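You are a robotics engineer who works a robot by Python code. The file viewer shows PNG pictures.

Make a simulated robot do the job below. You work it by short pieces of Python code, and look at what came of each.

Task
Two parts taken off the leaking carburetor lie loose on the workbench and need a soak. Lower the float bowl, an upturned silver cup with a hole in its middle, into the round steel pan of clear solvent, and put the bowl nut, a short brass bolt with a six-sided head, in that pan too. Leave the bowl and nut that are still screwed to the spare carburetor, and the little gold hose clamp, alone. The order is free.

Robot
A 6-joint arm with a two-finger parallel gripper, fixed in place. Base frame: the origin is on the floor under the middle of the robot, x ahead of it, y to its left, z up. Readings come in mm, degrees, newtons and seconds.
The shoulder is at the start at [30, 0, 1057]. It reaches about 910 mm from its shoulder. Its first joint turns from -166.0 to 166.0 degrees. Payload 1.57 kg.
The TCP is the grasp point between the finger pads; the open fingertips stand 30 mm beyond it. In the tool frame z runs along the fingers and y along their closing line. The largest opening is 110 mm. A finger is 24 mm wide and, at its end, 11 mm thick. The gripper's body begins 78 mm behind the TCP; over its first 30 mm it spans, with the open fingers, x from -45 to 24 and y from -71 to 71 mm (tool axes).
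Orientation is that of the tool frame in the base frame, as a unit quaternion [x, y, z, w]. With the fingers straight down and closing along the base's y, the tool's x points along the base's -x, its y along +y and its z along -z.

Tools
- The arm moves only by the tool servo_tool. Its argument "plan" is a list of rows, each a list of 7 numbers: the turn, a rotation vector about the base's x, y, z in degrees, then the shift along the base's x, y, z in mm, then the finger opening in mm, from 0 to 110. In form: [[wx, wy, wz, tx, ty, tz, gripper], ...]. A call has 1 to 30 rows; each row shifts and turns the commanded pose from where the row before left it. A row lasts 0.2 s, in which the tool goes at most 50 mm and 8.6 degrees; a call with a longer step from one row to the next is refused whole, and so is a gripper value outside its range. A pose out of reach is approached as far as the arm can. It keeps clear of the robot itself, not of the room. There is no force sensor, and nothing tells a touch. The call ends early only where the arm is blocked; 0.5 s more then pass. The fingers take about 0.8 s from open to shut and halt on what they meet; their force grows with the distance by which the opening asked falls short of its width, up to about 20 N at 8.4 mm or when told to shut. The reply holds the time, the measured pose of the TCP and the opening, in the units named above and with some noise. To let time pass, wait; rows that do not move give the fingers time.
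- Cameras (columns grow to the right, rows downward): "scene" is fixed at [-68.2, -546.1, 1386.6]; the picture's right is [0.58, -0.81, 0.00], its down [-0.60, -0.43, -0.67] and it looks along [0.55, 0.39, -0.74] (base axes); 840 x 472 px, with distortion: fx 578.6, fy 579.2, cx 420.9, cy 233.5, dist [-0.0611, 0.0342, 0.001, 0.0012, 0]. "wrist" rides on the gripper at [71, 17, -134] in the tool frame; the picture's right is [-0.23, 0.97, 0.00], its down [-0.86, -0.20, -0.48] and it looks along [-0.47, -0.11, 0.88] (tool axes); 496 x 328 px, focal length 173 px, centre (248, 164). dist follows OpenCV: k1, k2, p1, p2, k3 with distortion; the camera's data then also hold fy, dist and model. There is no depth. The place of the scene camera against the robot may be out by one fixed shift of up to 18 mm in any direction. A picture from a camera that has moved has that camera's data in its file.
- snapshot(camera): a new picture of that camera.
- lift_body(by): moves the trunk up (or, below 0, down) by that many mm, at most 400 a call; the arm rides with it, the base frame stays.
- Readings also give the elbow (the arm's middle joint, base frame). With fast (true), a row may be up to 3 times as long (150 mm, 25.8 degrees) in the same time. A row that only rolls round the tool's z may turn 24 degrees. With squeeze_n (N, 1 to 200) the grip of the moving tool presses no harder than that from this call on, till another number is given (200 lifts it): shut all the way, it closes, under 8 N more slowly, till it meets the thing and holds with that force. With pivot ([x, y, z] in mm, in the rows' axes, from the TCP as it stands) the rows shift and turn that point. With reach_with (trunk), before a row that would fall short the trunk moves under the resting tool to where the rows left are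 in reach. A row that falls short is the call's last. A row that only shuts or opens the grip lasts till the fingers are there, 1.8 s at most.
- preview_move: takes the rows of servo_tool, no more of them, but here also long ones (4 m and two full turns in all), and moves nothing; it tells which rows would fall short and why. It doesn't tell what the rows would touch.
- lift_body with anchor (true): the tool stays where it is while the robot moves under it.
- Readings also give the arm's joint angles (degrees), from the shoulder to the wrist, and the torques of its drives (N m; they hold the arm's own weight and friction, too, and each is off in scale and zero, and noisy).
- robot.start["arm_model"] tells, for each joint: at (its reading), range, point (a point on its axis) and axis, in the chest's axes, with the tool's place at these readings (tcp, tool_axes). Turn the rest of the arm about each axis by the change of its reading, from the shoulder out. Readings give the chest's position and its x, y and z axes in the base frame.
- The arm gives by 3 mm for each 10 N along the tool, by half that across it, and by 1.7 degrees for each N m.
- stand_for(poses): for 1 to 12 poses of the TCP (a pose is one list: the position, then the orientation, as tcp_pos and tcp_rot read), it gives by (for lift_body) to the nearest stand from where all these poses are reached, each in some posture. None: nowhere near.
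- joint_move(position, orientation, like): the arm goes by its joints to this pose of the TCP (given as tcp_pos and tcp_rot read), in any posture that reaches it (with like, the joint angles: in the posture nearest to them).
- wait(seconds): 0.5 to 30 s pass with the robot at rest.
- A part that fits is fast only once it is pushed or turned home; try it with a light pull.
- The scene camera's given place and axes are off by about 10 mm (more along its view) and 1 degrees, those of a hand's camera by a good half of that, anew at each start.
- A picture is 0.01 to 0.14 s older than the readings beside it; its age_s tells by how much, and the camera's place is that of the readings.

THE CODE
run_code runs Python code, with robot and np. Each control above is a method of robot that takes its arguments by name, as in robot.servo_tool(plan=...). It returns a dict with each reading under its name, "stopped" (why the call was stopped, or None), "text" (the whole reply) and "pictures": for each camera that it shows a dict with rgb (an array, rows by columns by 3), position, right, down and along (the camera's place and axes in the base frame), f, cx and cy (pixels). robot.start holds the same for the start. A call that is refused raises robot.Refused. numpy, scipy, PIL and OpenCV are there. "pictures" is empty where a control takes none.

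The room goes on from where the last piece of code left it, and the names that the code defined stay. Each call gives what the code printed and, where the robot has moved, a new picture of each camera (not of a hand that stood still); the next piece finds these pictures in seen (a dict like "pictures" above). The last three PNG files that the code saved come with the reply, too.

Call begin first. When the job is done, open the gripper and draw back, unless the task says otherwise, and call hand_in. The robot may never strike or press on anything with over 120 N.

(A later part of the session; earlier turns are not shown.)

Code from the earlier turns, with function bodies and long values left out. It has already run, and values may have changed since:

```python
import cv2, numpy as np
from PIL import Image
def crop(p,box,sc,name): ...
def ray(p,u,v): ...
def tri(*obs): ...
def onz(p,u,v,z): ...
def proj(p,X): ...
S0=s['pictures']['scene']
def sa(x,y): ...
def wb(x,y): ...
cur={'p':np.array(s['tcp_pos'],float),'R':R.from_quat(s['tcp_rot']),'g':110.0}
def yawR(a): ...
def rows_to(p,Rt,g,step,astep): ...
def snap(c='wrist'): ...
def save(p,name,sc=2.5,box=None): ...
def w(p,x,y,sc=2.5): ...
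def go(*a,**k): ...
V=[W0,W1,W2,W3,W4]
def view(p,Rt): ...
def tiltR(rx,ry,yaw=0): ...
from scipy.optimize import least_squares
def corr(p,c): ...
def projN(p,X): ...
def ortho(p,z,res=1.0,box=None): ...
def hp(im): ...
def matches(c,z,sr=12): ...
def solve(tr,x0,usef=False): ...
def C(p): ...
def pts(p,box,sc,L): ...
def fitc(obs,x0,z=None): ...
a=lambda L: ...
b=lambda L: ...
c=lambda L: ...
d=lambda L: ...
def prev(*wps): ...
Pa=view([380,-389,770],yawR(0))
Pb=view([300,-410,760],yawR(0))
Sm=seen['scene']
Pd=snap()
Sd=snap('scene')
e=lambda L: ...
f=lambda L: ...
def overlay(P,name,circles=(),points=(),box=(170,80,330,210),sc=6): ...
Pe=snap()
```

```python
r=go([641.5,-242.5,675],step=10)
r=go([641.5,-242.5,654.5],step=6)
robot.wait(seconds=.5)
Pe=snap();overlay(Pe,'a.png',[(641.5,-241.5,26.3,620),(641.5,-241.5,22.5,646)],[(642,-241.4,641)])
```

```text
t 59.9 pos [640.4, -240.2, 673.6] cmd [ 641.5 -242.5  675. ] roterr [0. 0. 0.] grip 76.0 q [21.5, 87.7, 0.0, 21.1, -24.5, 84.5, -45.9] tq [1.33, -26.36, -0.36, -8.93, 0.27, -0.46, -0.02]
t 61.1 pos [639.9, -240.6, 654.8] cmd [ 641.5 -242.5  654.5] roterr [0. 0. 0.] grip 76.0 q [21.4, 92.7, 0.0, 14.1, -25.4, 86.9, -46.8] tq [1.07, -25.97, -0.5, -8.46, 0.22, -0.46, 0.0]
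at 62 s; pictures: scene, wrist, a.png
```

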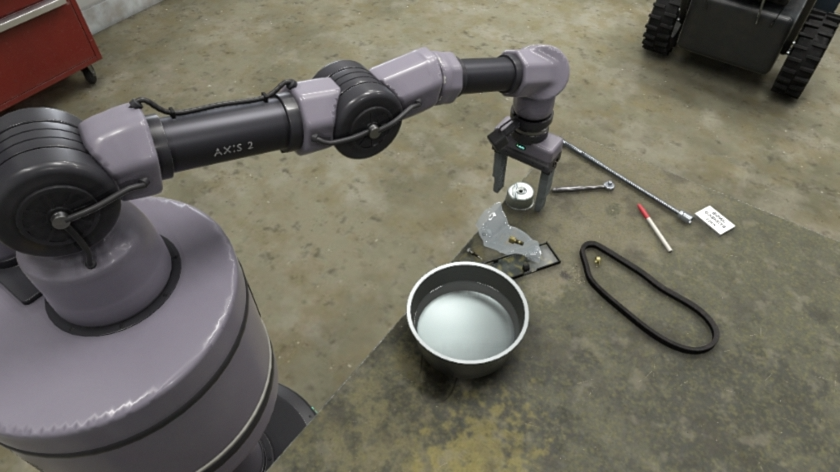

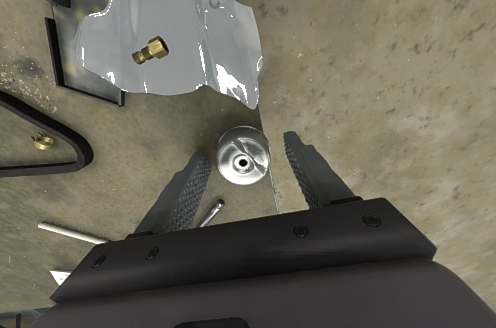

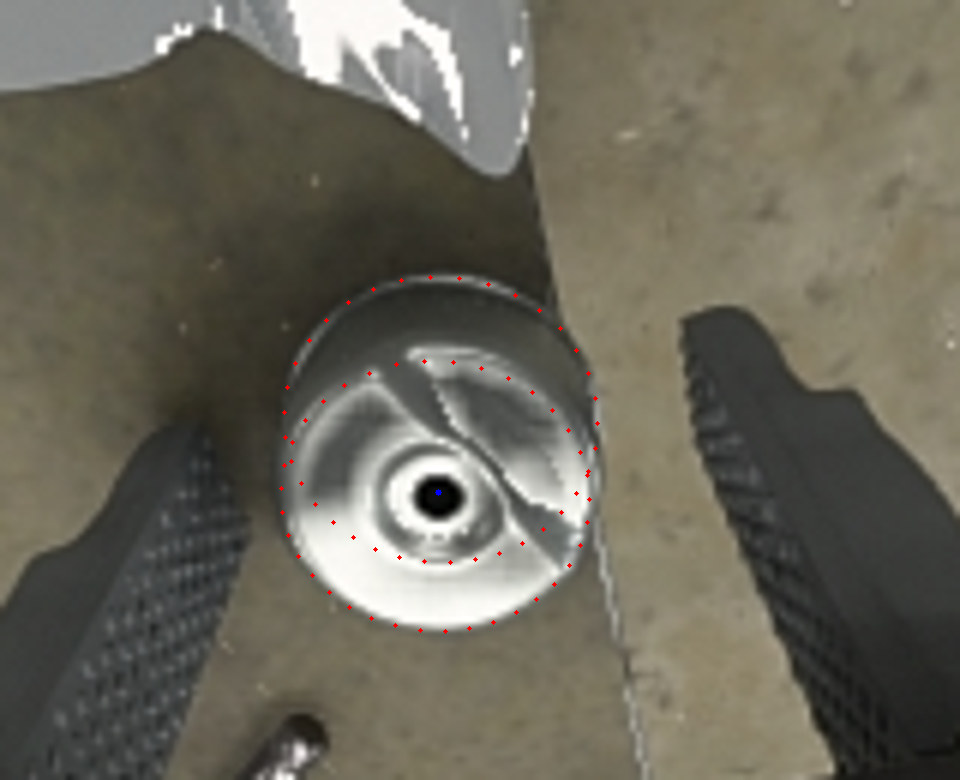

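```python
r=go(g=56)
r=go(g=0,squeeze_n=12)
r=robot.wait(seconds=.6);print(r['grip_width'],r['tcp_pos']);ZG=r['tcp_pos'][2]
Pg=snap()
if 40<r['grip_width']<54:
    r=go([640,-242.5,690],step=8)
    Ph=snap()
    Image.fromarray(np.hstack([Pg['rgb'][90:220,170:330],Ph['rgb'][90:220,170:330]])).resize((1280,520),Image.BICUBIC).save('a.png')
```

```text
t 62.5 pos [640.0, -240.7, 654.8] cmd [ 641.5 -242.5  654.5] roterr [0. 0. 0.] grip 55.9 q [21.4, 92.7, 0.0, 14.1, -25.4, 86.8, -46.8] tq [1.26, -25.85, -0.62, -8.76, 0.17, -0.33, -0.03]
t 63.6 pos [640.0, -240.7, 654.8] cmd [ 641.5 -242.5  654.5] roterr [0. 0. 0.] grip 49.8 q [21.4, 92.7, 0.0, 14.1, -25.4, 86.8, -46.8] tq [1.21, -25.93, -0.5, -8.57, 0.19, -0.38, 0.0]
49.8 [640.0, -240.7, 654.8]
t 65.5 pos [640.3, -240.4, 690.3] cmd [ 640.  -242.5  690. ] roterr [ 0.  -0.1  0. ] grip 49.8 q [21.5, 83.5, 0.0, 27.0, -23.6, 82.1, -45.1] tq [1.03, -25.44, -0.5, -8.55, 0.12, -0.41, -0.07]
at 65 s; pictures: scene, wrist, a.png
```

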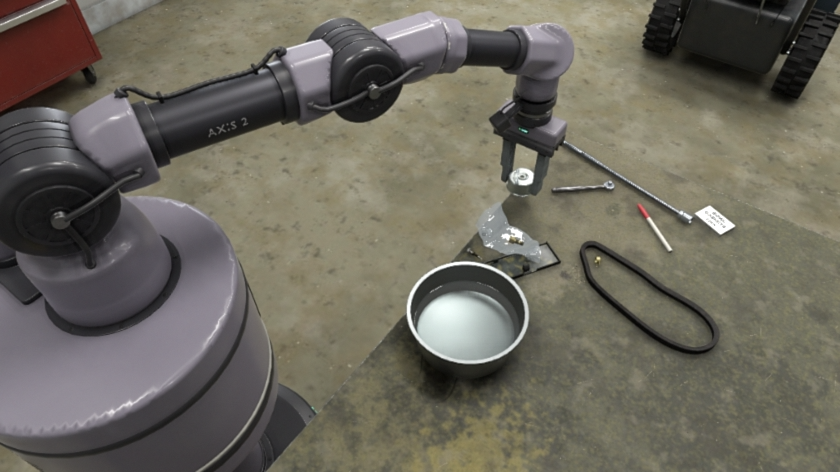

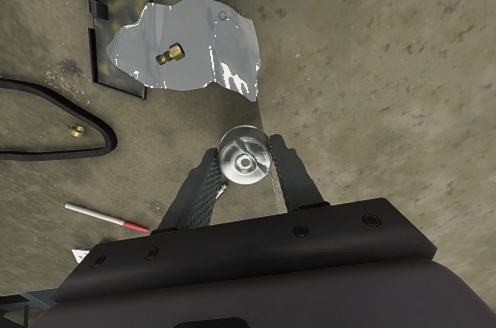

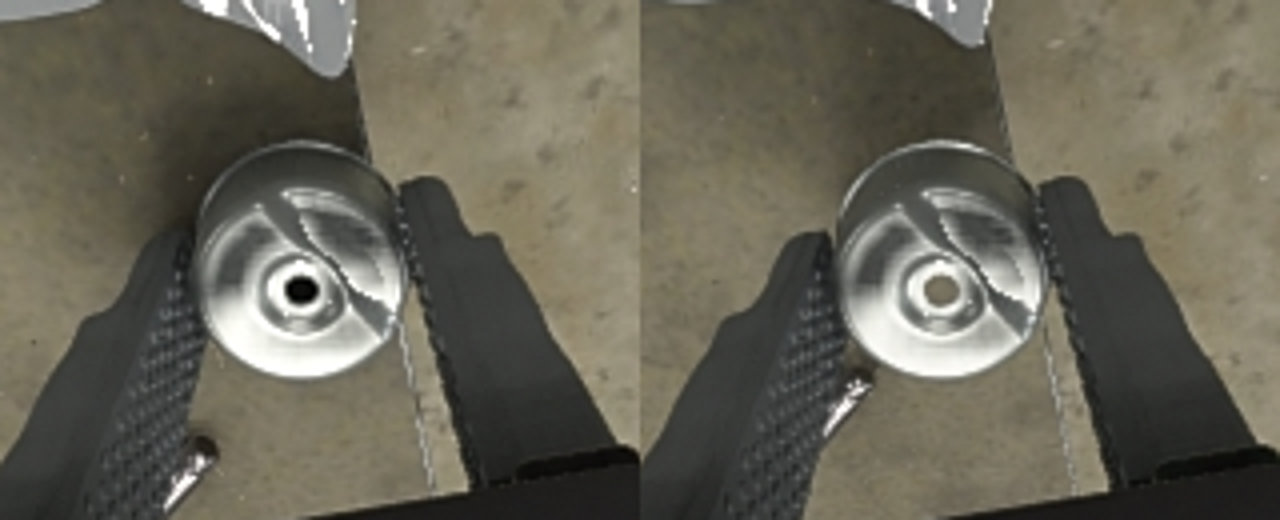

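```python
g_=lambda L:pts(Pa,(80,0),4,L)
obs=a([(500,187),(218,480),(758,480),(480,772)])+b([(445,5),(420,150),(440,290),(500,400),(600,490)])+g_([(430,3),(372,170),(400,340),(480,430),(610,472),(740,430),(815,320),(836,210),(815,70)])
for n in(1,1.33,1.45):
    def res(x):
        out=[]
        for p,u,v in obs:
            o,d=ray(p,u,v);X=o+d*(653-o[2])/d[2];h=d[:2]/n;d2=np.r_[h,-np.sqrt(1-h@h)];X=X+d2*(x[3]-653)/d2[2]
            out.append(np.hypot(X[0]-x[0],X[1]-x[1])-x[2])
        return out
    o=least_squares(res,[296,-389,74,630]);print(n,o.x.round(1),np.abs(o.fun).max().round(1))
go([630,-245,780],step=20)
r=go([358,-320,780],step=25)
robot.wait(seconds=.5)
Pe=snap();overlay(Pe,'a.png',[(336,-320,89,689),(336,-320,83,689)],box=(130,0,370,220),sc=4)
```

```text
1 [ 296.  -388.8   73.9  634.8] 2.2
1.33 [ 296.1 -388.8   74.5  624.2] 2.7
1.45 [ 296.1 -388.7   74.6  620.7] 2.8
t 66.9 pos [627.5, -242.8, 780.0] cmd [ 630. -245.  780.] roterr [0. 0. 0.] grip 49.8 q [22.1, 69.2, 0.0, 40.4, -24.0, 83.3, -46.0] tq [1.01, -25.51, -0.36, -8.66, 0.12, -0.37, -0.02]
t 69.7 pos [357.1, -318.1, 780.2] cmd [ 358. -320.  780.] roterr [0. 0. 0.] grip 49.8 q [44.2, 37.7, 0.0, 105.9, -10.8, 42.1, -55.2] tq [1.11, -18.12, -0.37, -6.5, 0.2, -0.31, 0.0]
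at 70 s; pictures: scene, wrist, a.png
```

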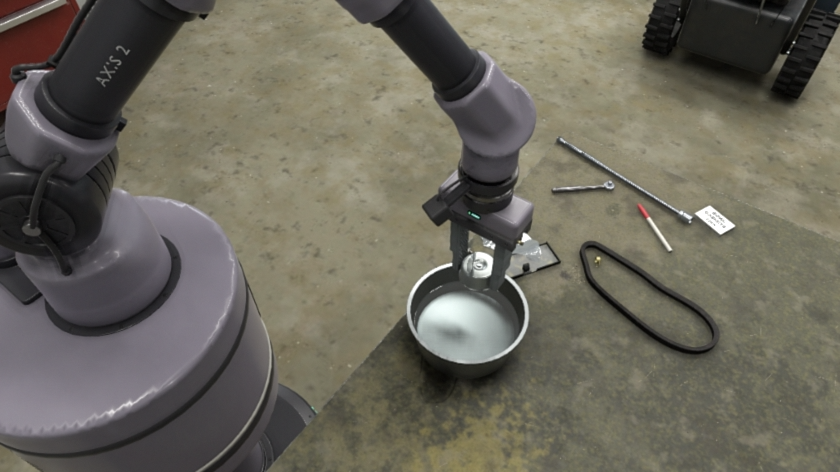

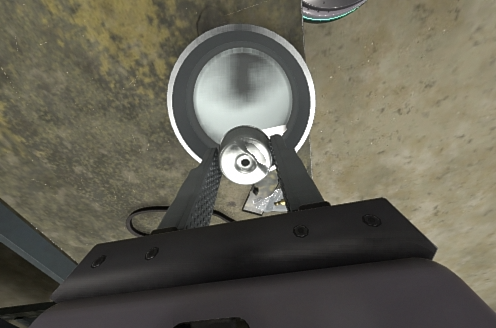

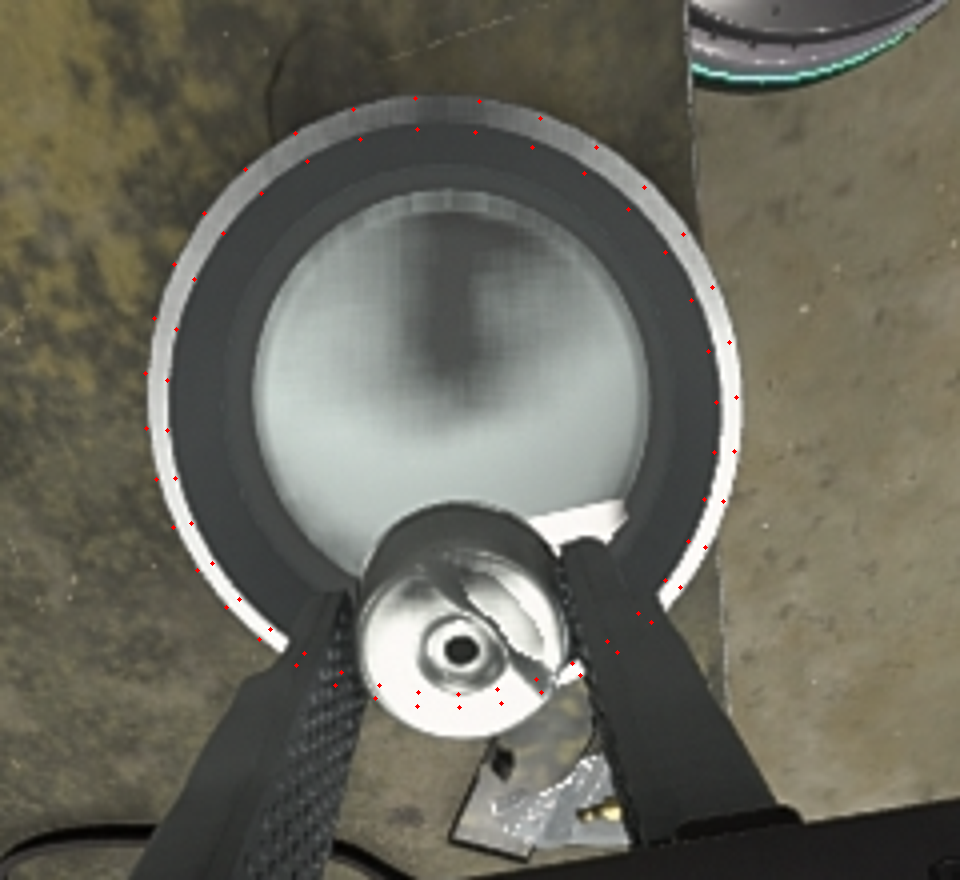

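```python
r=go([357,-321,735],step=12)
r=go([357,-321,695],step=8)
r=go([357,-321,666],step=4)
r=robot.wait(seconds=1);print(r['tcp_pos'],r['joint torques'])
Pe=snap();overlay(Pe,'a.png',[(336,-320,89,689),(336,-320,83,689)],box=(110,0,390,230),sc=4)
```

```text
t 71.4 pos [357.9, -319.0, 735.9] cmd [ 357. -321.  735.] roterr [-0.1  0.   0. ] grip 49.8 q [44.3, 43.4, 0.0, 105.7, -9.1, 35.6, -53.4] tq [1.51, -19.28, -0.34, -5.94, 0.22, -0.44, 0.02]
t 72.7 pos [355.9, -318.5, 694.5] cmd [ 357. -321.  695.] roterr [0. 0. 0.] grip 49.8 q [44.3, 48.8, 0.0, 104.8, -7.7, 30.4, -52.1] tq [1.46, -19.22, -0.48, -5.2, 0.24, -0.42, 0.0]
t 74.8 pos [357.3, -317.8, 667.7] cmd [ 357. -321.  666.] roterr [0. 0. 0.] grip 49.8 q [44.3, 52.7, 0.0, 103.8, -6.8, 27.0, -51.2] tq [1.11, -19.53, -0.38, -5.41, 0.2, -0.38, -0.03]
[357.4, -317.9, 667.5] [1.28, -19.84, -0.44, -5.43, 0.21, -0.35, -0.06]
at 76 s; pictures: scene, wrist, a.png
```

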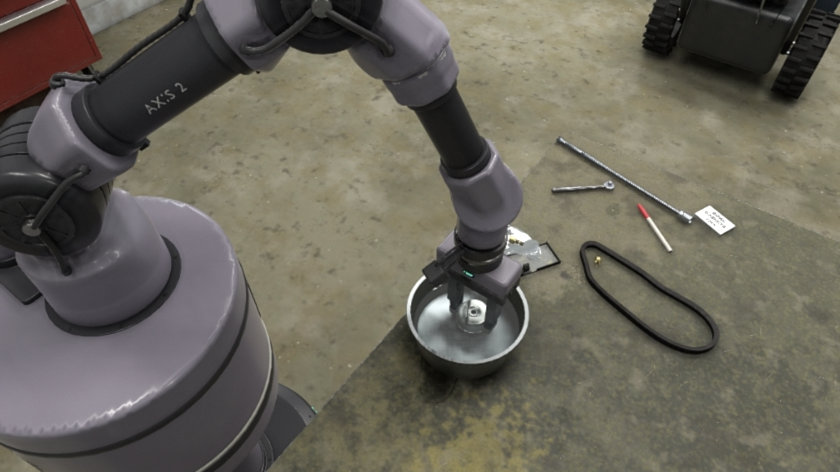

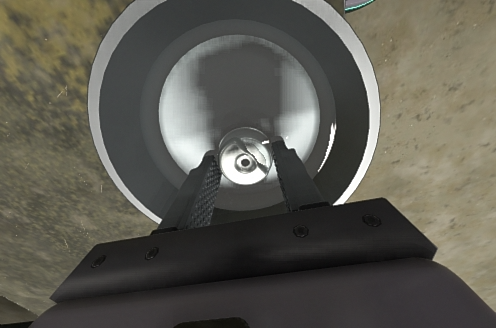

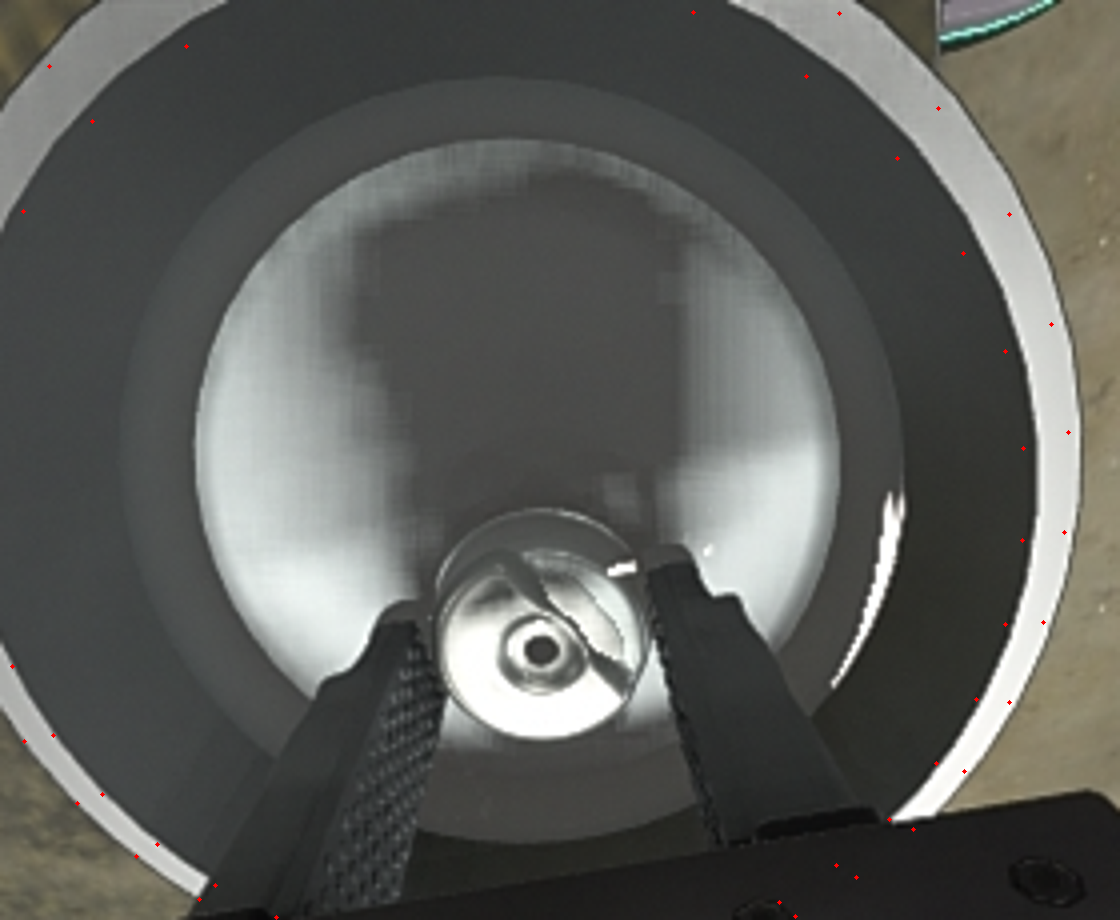

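```python
def tq(n=2):
    rs=[robot.wait(seconds=.5) for _ in range(n)]
    return np.mean([q['joint torques'] for q in rs],0),np.mean([q['tcp_pos'] for q in rs],0)
t0,p0=tq();print(t0.round(2),p0.round(1))
for z in(664,662.5,661,659.5,658):
    go([357,-321,z],quiet=True);t,p=tq();print(z,p.round(1),(t-t0).round(2))
    if t[1]-t0[1]>1.5 or p[2]<659.0:break
Pe=snap();save(Pe,'a.png',6,(170,90,330,210))
```

```text
[  1.2  -20.12  -0.5   -5.24   0.2   -0.35  -0.04] [ 357.4 -317.9  667.5]
664 [ 356.3 -319.4  664.4] [ 0.15  0.17  0.1  -0.04  0.   -0.02  0.02]
662.5 [ 356.1 -317.3  662.8] [ 0.07  0.23  0.02  0.   -0.01 -0.02  0.01]
661 [ 356.  -317.5  662.1] [-0.07 -0.06  0.15 -0.06 -0.02 -0.01  0.01]
659.5 [ 355.9 -318.5  660.1] [ 0.04  0.11 -0.1   0.17 -0.01 -0.01  0.02]
658 [ 355.6 -319.   658.8] [ 0.1   0.38  0.09  0.33 -0.01  0.01  0.02]
at 84 s; pictures: scene, wrist, a.png
```

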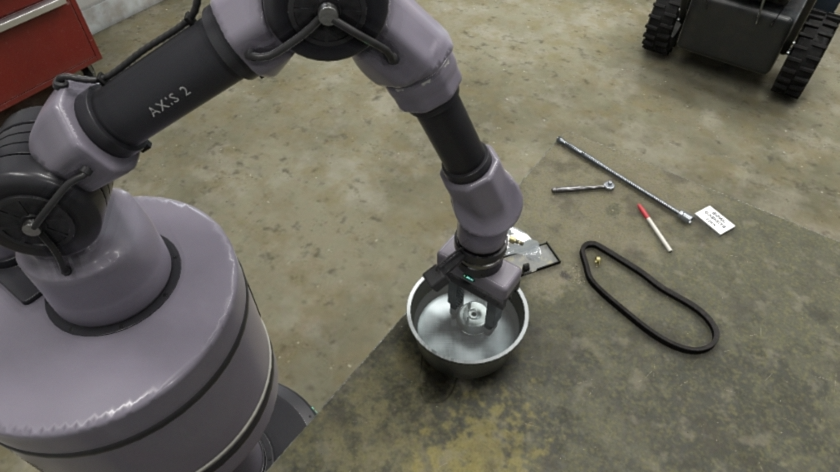

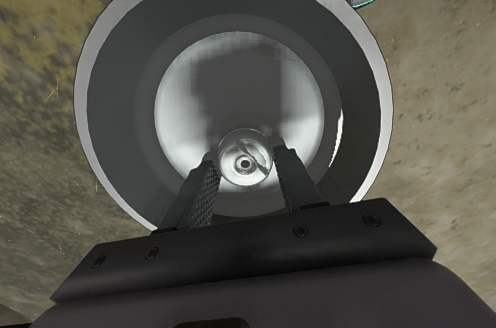

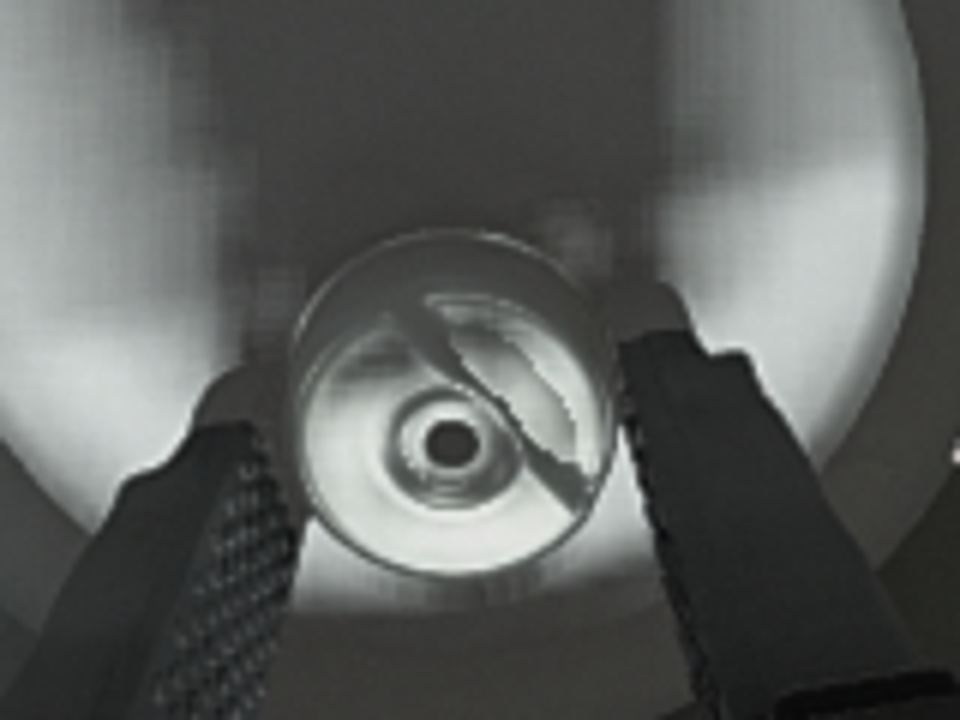

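```python
go([357,-321,656.5],quiet=True);t,p=tq();print(p.round(1),(t-t0).round(2))
r=go(g=55);r=go(g=64);robot.wait(seconds=.6)
Pe=snap();save(Pe,'a.png',6,(170,90,330,210))
r=go([357,-321,700],step=6)
r=go([357,-321,770],step=15)
robot.wait(seconds=2)
Pf=snap();overlay(Pf,'b.png',[(336,-320,89,689)],box=(130,0,370,220),sc=4)
```

```text
[ 355.6 -319.1  658.7] [-0.12  2.27 -0.07  0.73  0.03 -0.14  0.01]
t 87.0 pos [356.5, -319.1, 656.7] cmd [ 357.  -321.   656.5] roterr [0.1 0.  0. ] grip 54.9 q [44.4, 54.4, 0.0, 102.9, -6.3, 26.2, -51.3] tq [1.31, -20.45, -0.31, -4.78, 0.2, -0.47, 0.01]
t 87.6 pos [356.6, -319.2, 656.8] cmd [ 357.  -321.   656.5] roterr [0.1 0.  0. ] grip 63.8 q [44.4, 54.4, 0.0, 102.9, -6.3, 26.2, -51.3] tq [1.01, -19.96, -0.56, -4.83, 0.19, -0.38, -0.06]
t 90.1 pos [356.2, -318.9, 700.4] cmd [ 357. -321.  700.] roterr [ 0.1 -0.1  0. ] grip 63.8 q [44.4, 48.0, 0.0, 105.2, -7.6, 30.9, -52.5] tq [1.13, -18.81, -0.49, -5.75, 0.17, -0.32, -0.03]
t 91.6 pos [356.3, -317.9, 770.6] cmd [ 357. -321.  770.] roterr [ 0.1 -0.1  0. ] grip 63.8 q [44.3, 38.8, 0.0, 106.2, -10.3, 40.5, -54.9] tq [1.39, -18.14, -0.44, -6.55, 0.11, -0.3, -0.07]
at 94 s; pictures: scene, wrist, a.png, b.png
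```

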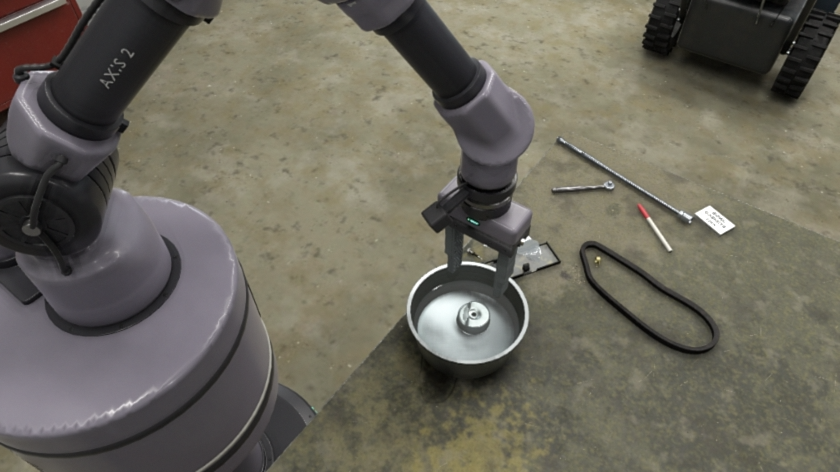

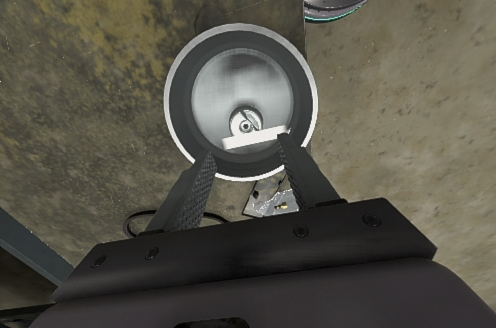

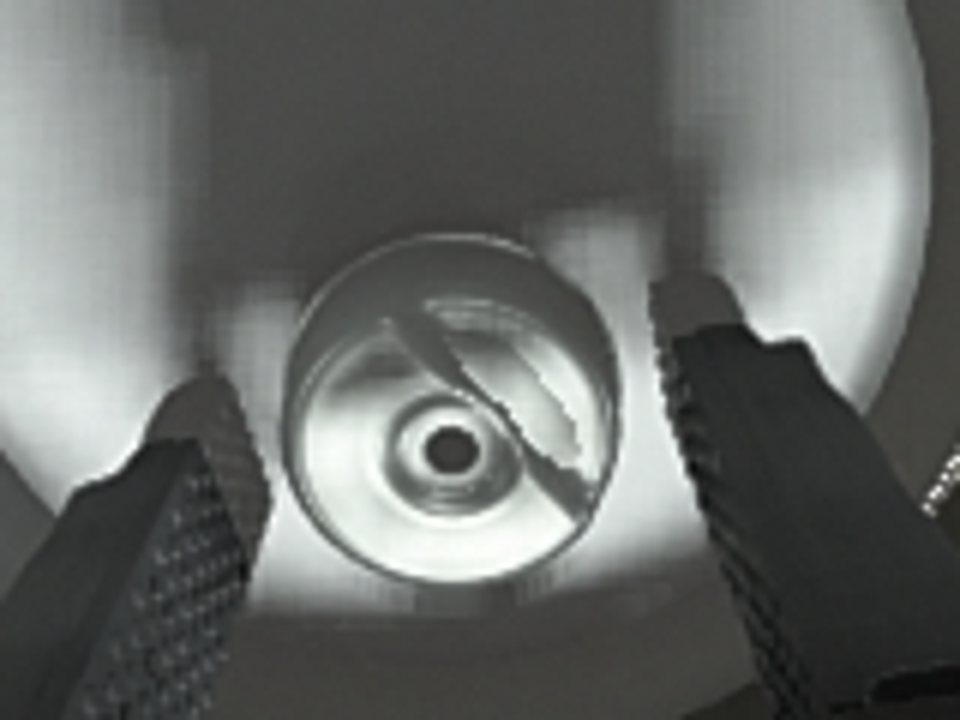

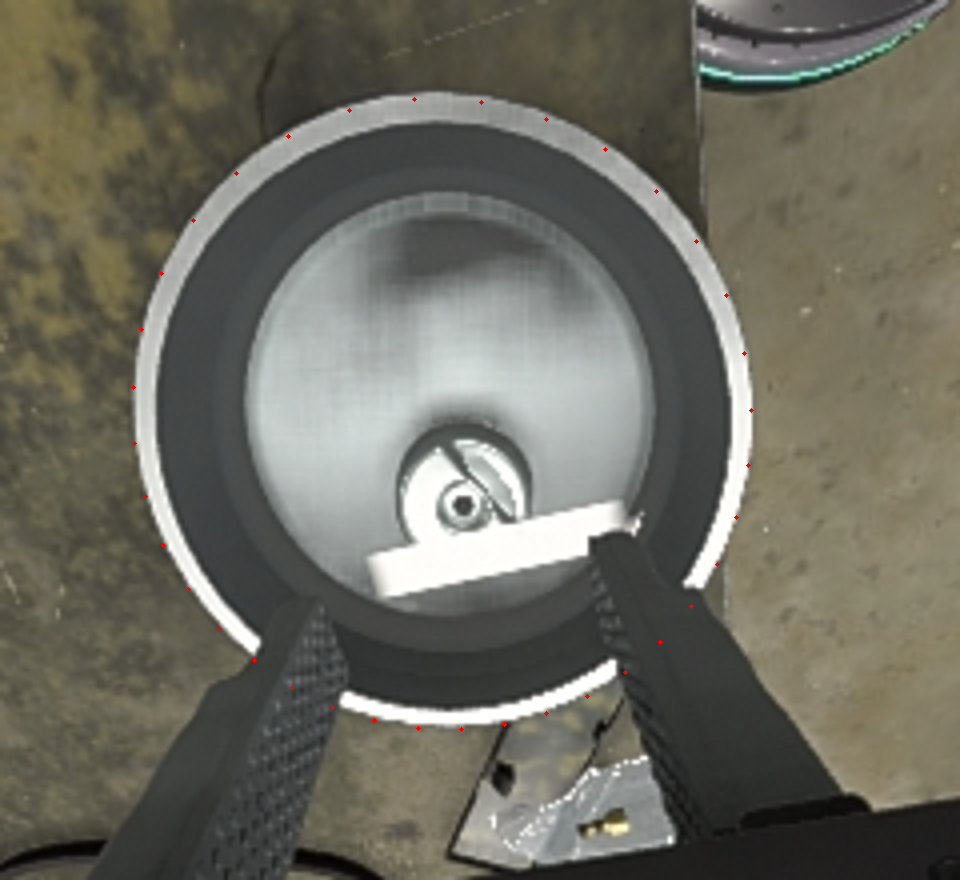

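```python
go([480,-300,775],g=36)
go([543,-284,740],yawR(-85))
N1=view([543,-284,690],yawR(-85))
N2=view([543,-330,675],yawR(-85))
N3=view([543,-284,672],yawR(-85))
box=(490,600,-335,-235)
ims=[ortho(C(P),625,.2,box)[0] for P in(N1,N2,N3,V[10])]
Image.fromarray(np.vstack([np.hstack(ims[:2]),np.hstack(ims[2:])])).save('a.png')
save(N3,'b.png',7,(170,80,330,200))
```

```text
t 95.0 pos [481.1, -297.9, 774.4] cmd [ 480. -300.  775.] roterr [ 0.1  0.  -0.1] grip 36.0 q [33.4, 48.9, 0.0, 83.8, -14.6, 55.1, -47.9] tq [1.7, -21.48, -0.58, -7.75, 0.2, -0.25, -0.01]
t 98.3 pos [542.1, -280.7, 740.7] cmd [ 543. -284.  740.] roterr [-0.2  0.3  0.3] grip 36.0 q [28.6, 59.3, 0.0, 69.0, -16.6, 60.7, 40.0] tq [1.35, -23.95, -0.29, -7.54, 0.29, -0.4, -0.05]
t 99.1 pos [543.1, -283.2, 691.1] cmd [ 543. -284.  690.] roterr [ 0.1  0.4 -0.2] grip 36.0 q [28.7, 65.2, 0.0, 66.5, -15.4, 56.8, 41.6] tq [1.67, -24.89, -0.59, -7.16, 0.28, -0.34, 0.02]
t 100.4 pos [542.0, -328.2, 676.7] cmd [ 543. -330.  675.] roterr [ 0.1  0.2 -0.2] grip 36.0 q [32.6, 71.1, 0.0, 56.7, -16.7, 61.5, 36.2] tq [1.21, -24.98, -0.5, -7.44, 0.24, -0.31, 0.04]
t 101.7 pos [541.8, -279.0, 674.1] cmd [ 543. -284.  672.] roterr [-0.3  0.2 -0.1] grip 36.0 q [28.5, 66.7, 0.0, 67.0, -14.7, 54.1, 42.7] tq [1.38, -23.45, -0.43, -7.35, 0.25, -0.4, -0.02]
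at 102 s; pictures: scene, wrist, a.png, b.png
```

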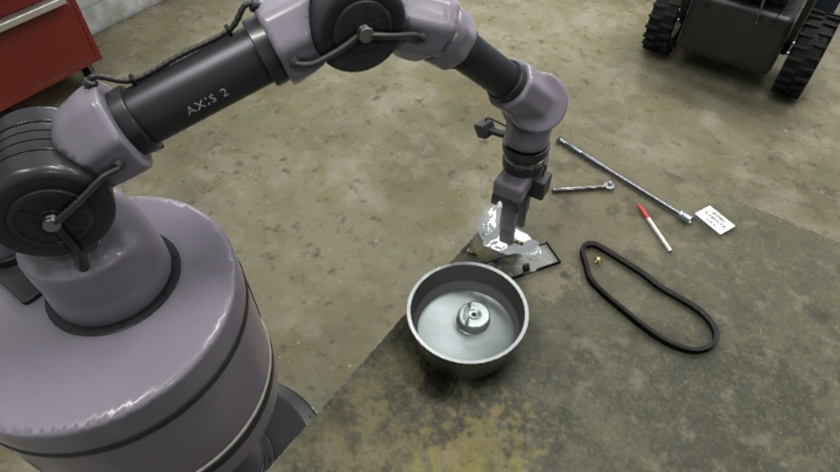

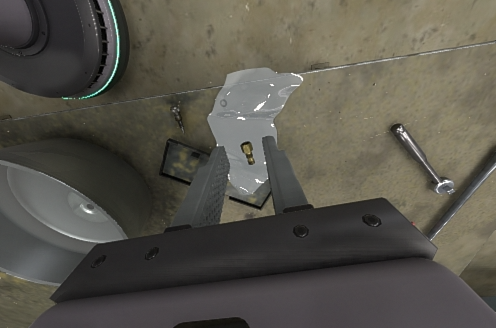

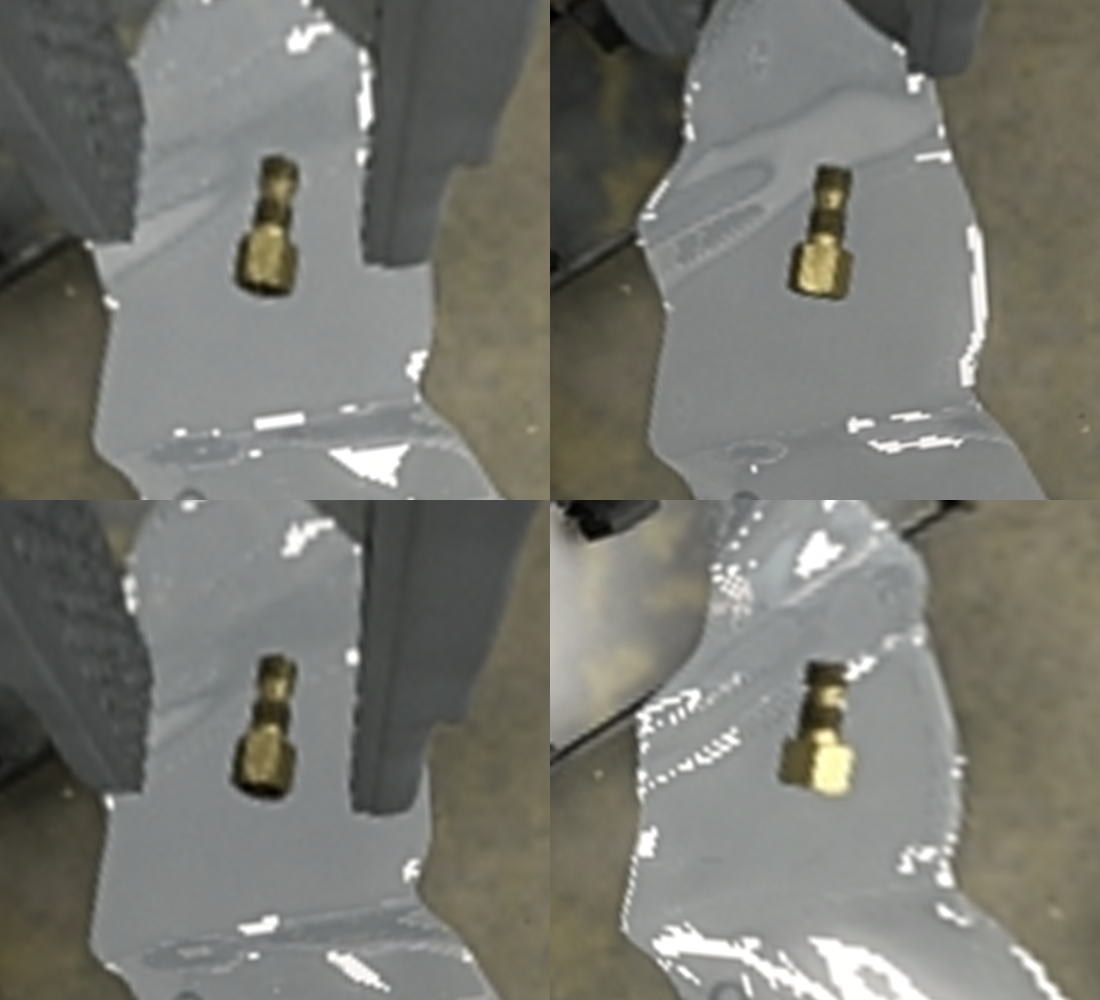

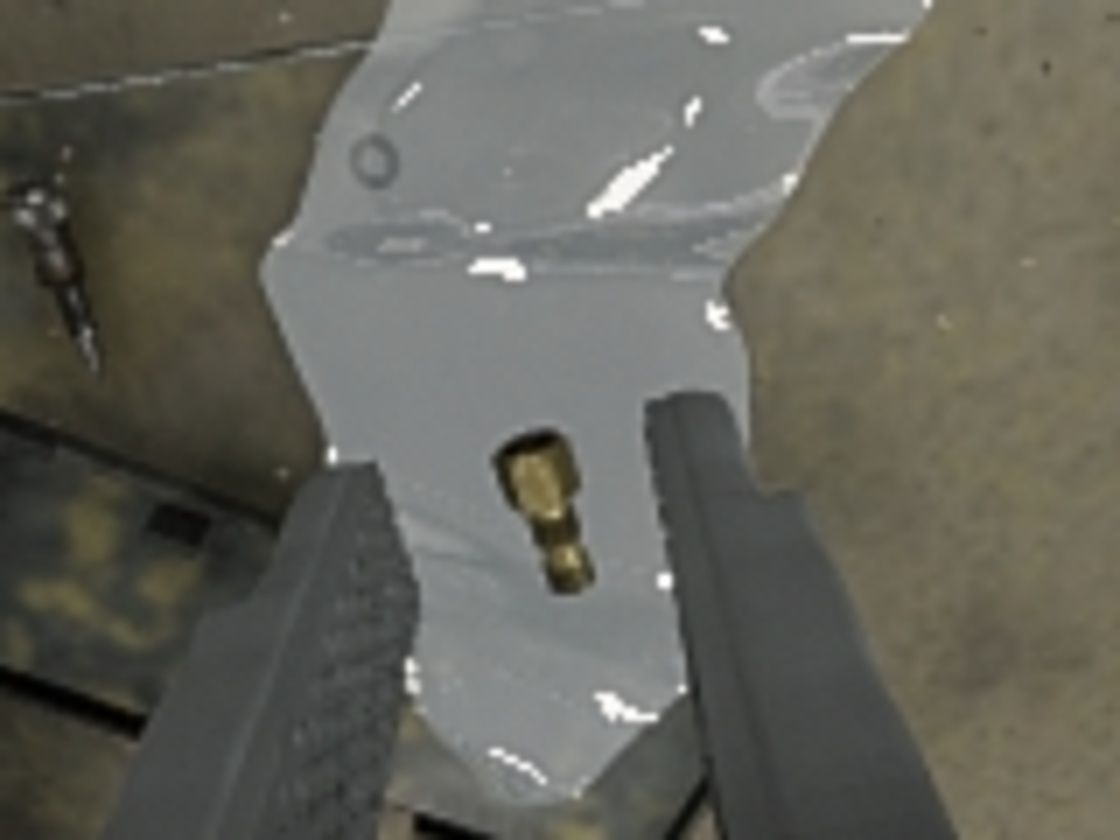

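```python
def fine(target,n=3,tol=.8):
    target=np.array(target,float)
    for i in range(n):
        r=robot.wait(seconds=.5);e=target-np.array(r['tcp_pos'])
        if np.abs(e).max()<tol:break
        go(cur['p']+e*.8,quiet=True)
    r=robot.wait(seconds=.5);print('fine',r['tcp_pos'],cur['p'].round(1),r['joint torques']);return r
go([543,-281.5,662],yawR(-82),g=23,step=6)
fine([542.9,-279,661])
t0,p0=tq()
go(cur['p']+[0,0,-7],step=3)
t,p=tq();print(p.round(1),(t-t0).round(2))
N4=snap();save(N4,'a.png',9,(190,100,310,200))
```

```text
t 103.4 pos [541.9, -277.9, 663.2] cmd [ 543.  -281.5  662. ] roterr [-0.   0.3  0. ] grip 24.0 q [28.4, 68.1, 0.0, 66.4, -14.4, 53.4, 39.6] tq [1.27, -23.46, -0.52, -7.47, 0.14, -0.38, -0.04]
fine [544.0, -280.0, 661.6] [ 544.3 -282.5  660. ] [1.23, -24.11, -0.41, -6.95, 0.19, -0.38, -0.01]
t 108.7 pos [543.2, -278.9, 653.6] cmd [ 544.3 -282.5  653. ] roterr [-0.   0.3  0. ] grip 23.2 q [28.5, 69.6, 0.0, 64.9, -14.4, 53.4, 39.5] tq [1.49, -24.55, -0.28, -6.86, 0.22, -0.41, 0.02]
[ 543.2 -279.   653.8] [ 0.09  0.02 -0.32  0.22  0.04 -0.04  0.02]
at 110 s; pictures: scene, wrist, a.png
```

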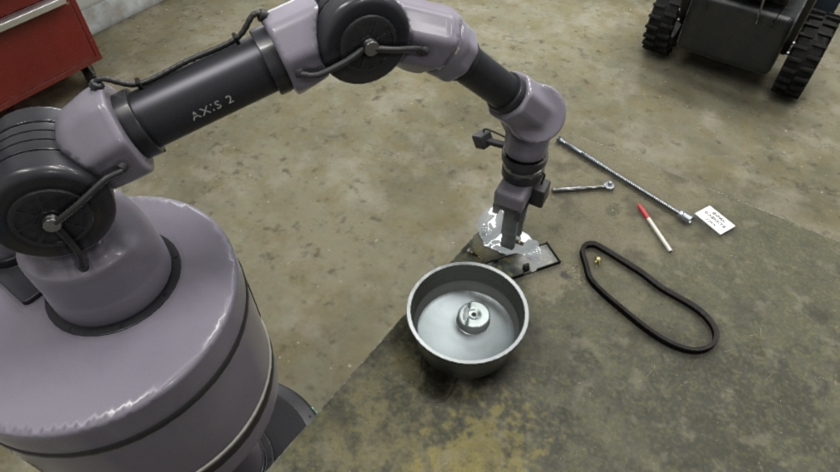

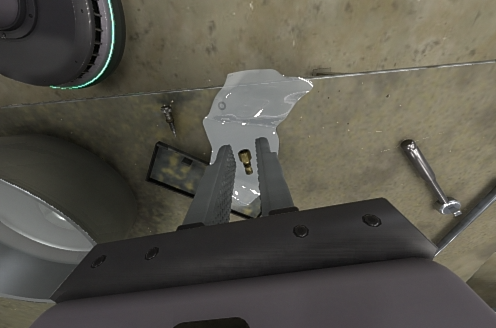

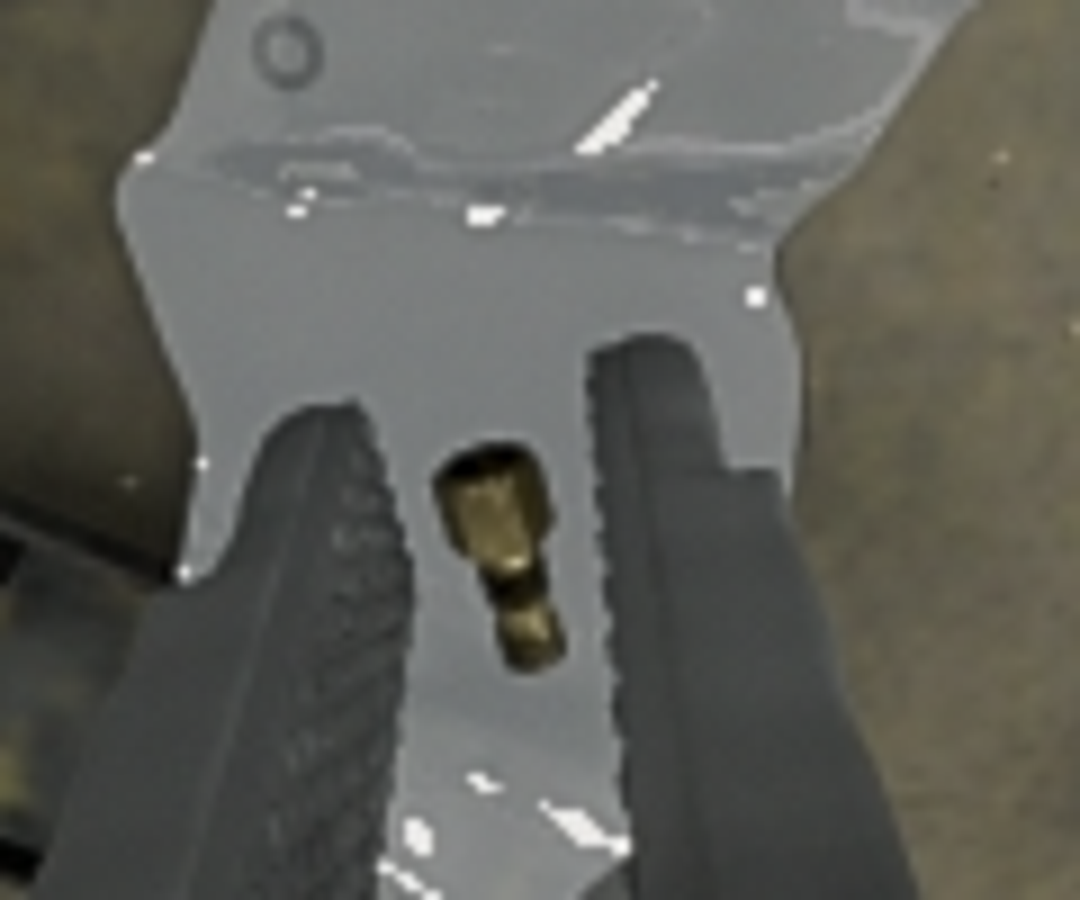

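```python
go(cur['p']+[0,0,-2.5],quiet=True)
t,p=tq();print(p.round(1),(t-t0).round(2))
if t[1]-t0[1]>2:
    go(cur['p']+[0,0,1.5],quiet=True);t,p=tq();print(p.round(1),(t-t0).round(2))
r=go(g=0,squeeze_n=12);r=robot.wait(seconds=.6);print(r['grip_width'],r['tcp_pos']);ZN=r['tcp_pos'][2]
N5=snap()
r=go(cur['p']+[0,0,15],step=4)
N6=snap()
Image.fromarray(np.hstack([N5['rgb'][60:220,180:330],N6['rgb'][60:220,180:330]])).resize((1500,800),Image.BICUBIC).save('a.png')
```

```text
[ 543.2 -279.5  651.6] [-0.31  0.11 -0.23  0.21  0.08 -0.04  0.02]
t 112.4 pos [543.9, -279.1, 652.1] cmd [ 544.3 -282.5  650.5] roterr [0.2 0.  0.1] grip 12.0 q [28.6, 69.9, 0.0, 64.7, -13.8, 53.0, 39.1] tq [1.38, -24.01, -0.46, -7.43, 0.17, -0.42, -0.02]
12.0 [544.0, -279.1, 652.2]
t 114.3 pos [544.2, -280.1, 666.4] cmd [ 544.3 -282.5  665.5] roterr [ 0.1 -0.1  0.1] grip 12.0 q [28.7, 67.8, 0.0, 66.2, -13.9, 53.6, 38.9] tq [1.55, -23.96, -0.4, -7.71, 0.15, -0.31, -0.03]
at 114 s; pictures: scene, wrist, a.png
```

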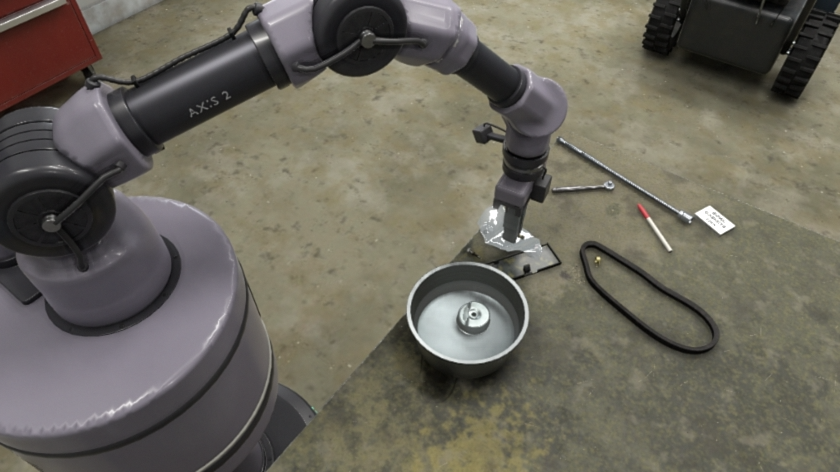

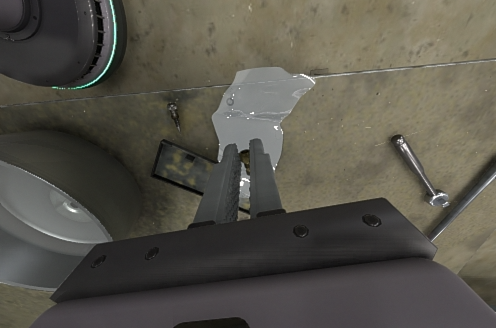

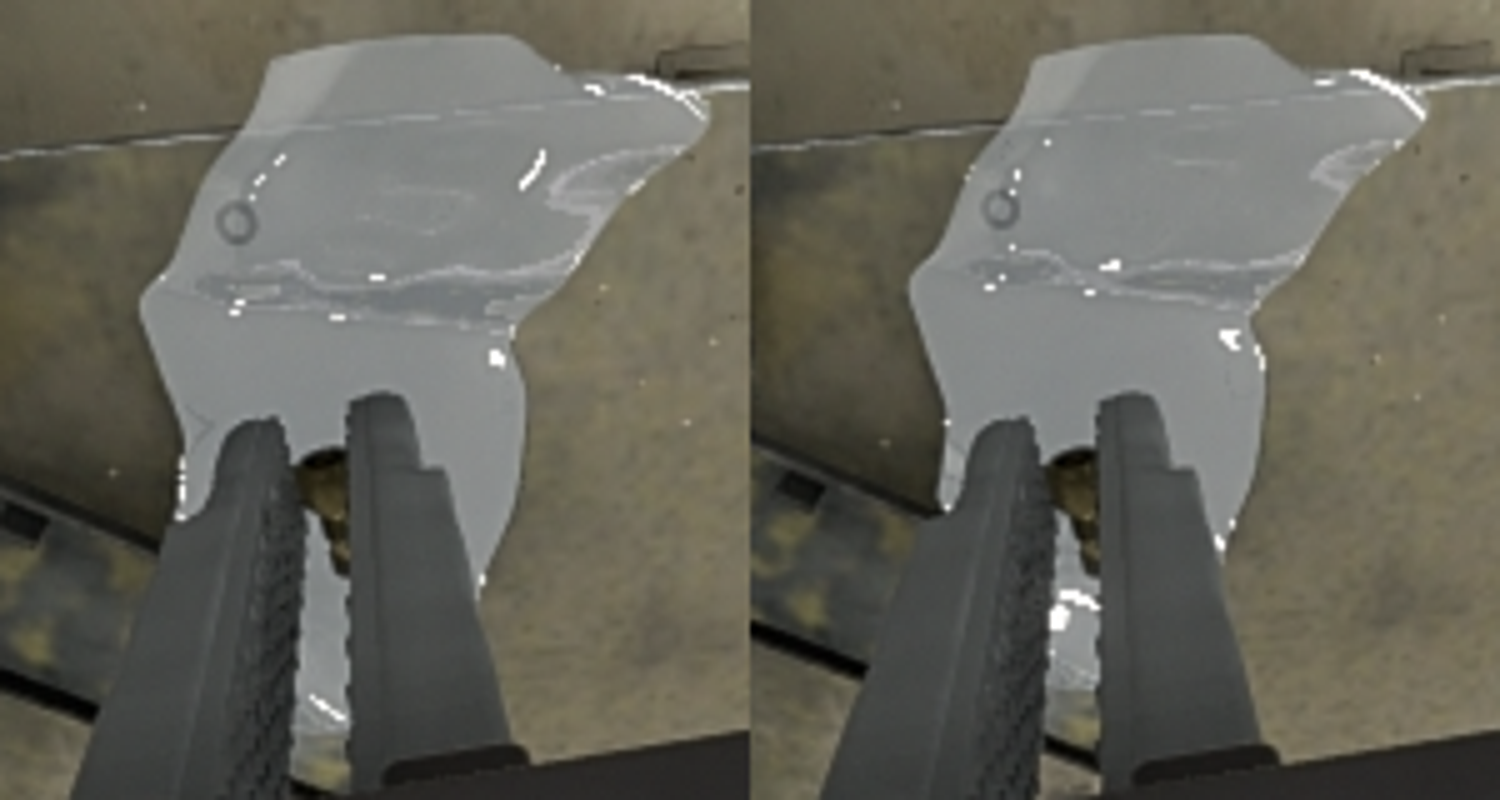

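```python
r=go([540,-285,765],step=15)
r=go([420,-310,770],yawR(-40),step=18,astep=5)
r=go([298,-322,765],yawR(0),step=18,astep=5)
robot.wait(seconds=.5)
Pe=snap();overlay(Pe,'a.png',[(336,-320,89,689),(357,-319,22.5,650)],box=(130,30,370,220),sc=4)
```

```text
t 116.1 pos [538.7, -283.4, 764.7] cmd [ 540. -285.  765.] roterr [-0.2  0.3  0.2] grip 12.0 q [29.0, 56.4, 0.0, 70.0, -17.3, 62.8, 36.2] tq [1.09, -23.1, -0.23, -8.28, 0.15, -0.27, -0.05]
t 118.5 pos [420.4, -308.7, 772.3] cmd [ 420. -310.  770.] roterr [-0.1  0.1  0.2] grip 12.0 q [38.2, 43.5, 0.0, 95.7, -12.5, 47.4, -10.6] tq [1.45, -20.54, -0.36, -6.76, 0.29, -0.46, -0.02]
t 120.5 pos [298.6, -319.3, 766.0] cmd [ 298. -322.  765.] roterr [ 0.  -0.2 -0.1] grip 12.0 q [50.1, 35.2, 0.0, 115.0, -8.6, 34.3, -58.9] tq [0.94, -17.79, -0.48, -5.67, 0.2, -0.41, -0.07]
at 121 s; pictures: scene, wrist, a.png
```

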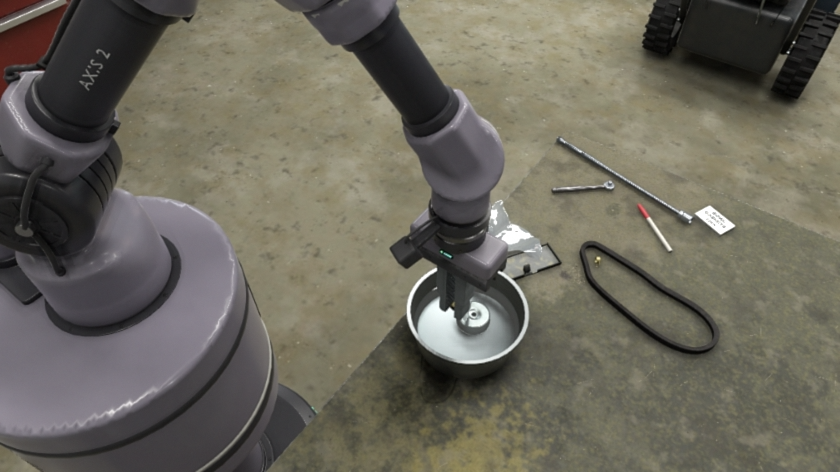

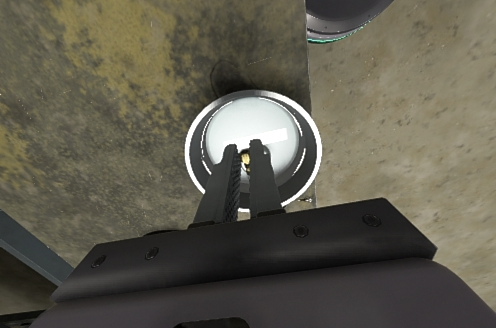

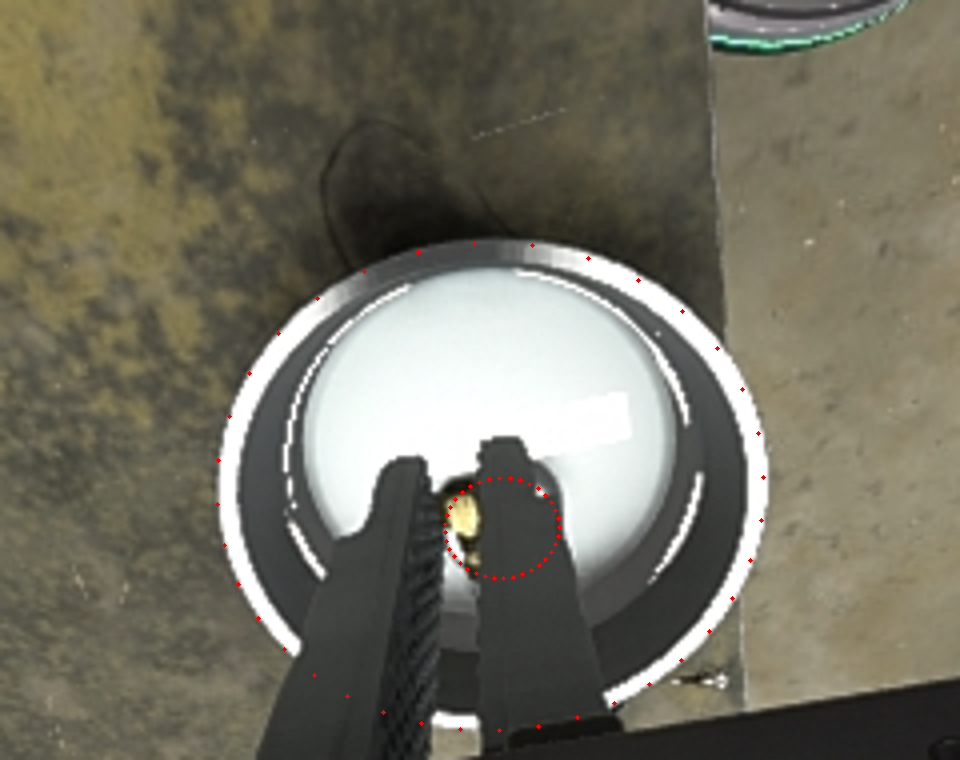

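```python
r=go([296,-323,700],step=10)
r=go([296,-323,662],step=5)
t0,p0=tq();print(p0)
go(cur['p']+[0,0,656.3-p0[2]],step=2,quiet=True)
t,p=tq();print(p.round(1),(t-t0).round(2))
Pe=snap();save(Pe,'a.png',6,(170,90,330,210))
```

```text
t 122.7 pos [294.0, -320.5, 700.1] cmd [ 296. -323.  700.] roterr [ 0.  -0.1 -0.1] grip 12.0 q [50.3, 44.6, 0.0, 114.3, -5.9, 24.2, -56.4] tq [0.95, -18.55, -0.46, -4.71, 0.26, -0.42, -0.03]
t 124.6 pos [296.1, -320.6, 663.6] cmd [ 296. -323.  662.] roterr [ 0.  -0.1 -0.2] grip 12.0 q [50.4, 50.4, 0.0, 112.4, -4.7, 19.8, -55.4] tq [1.39, -18.6, -0.48, -4.74, 0.22, -0.43, 0.05]
[ 296.15 -320.7   663.7 ]
[ 295.6 -320.3  655.5] [-0.07  0.12 -0.32 -0.03 -0.01 -0.03 -0.06]
at 128 s; pictures: scene, wrist, a.png
```

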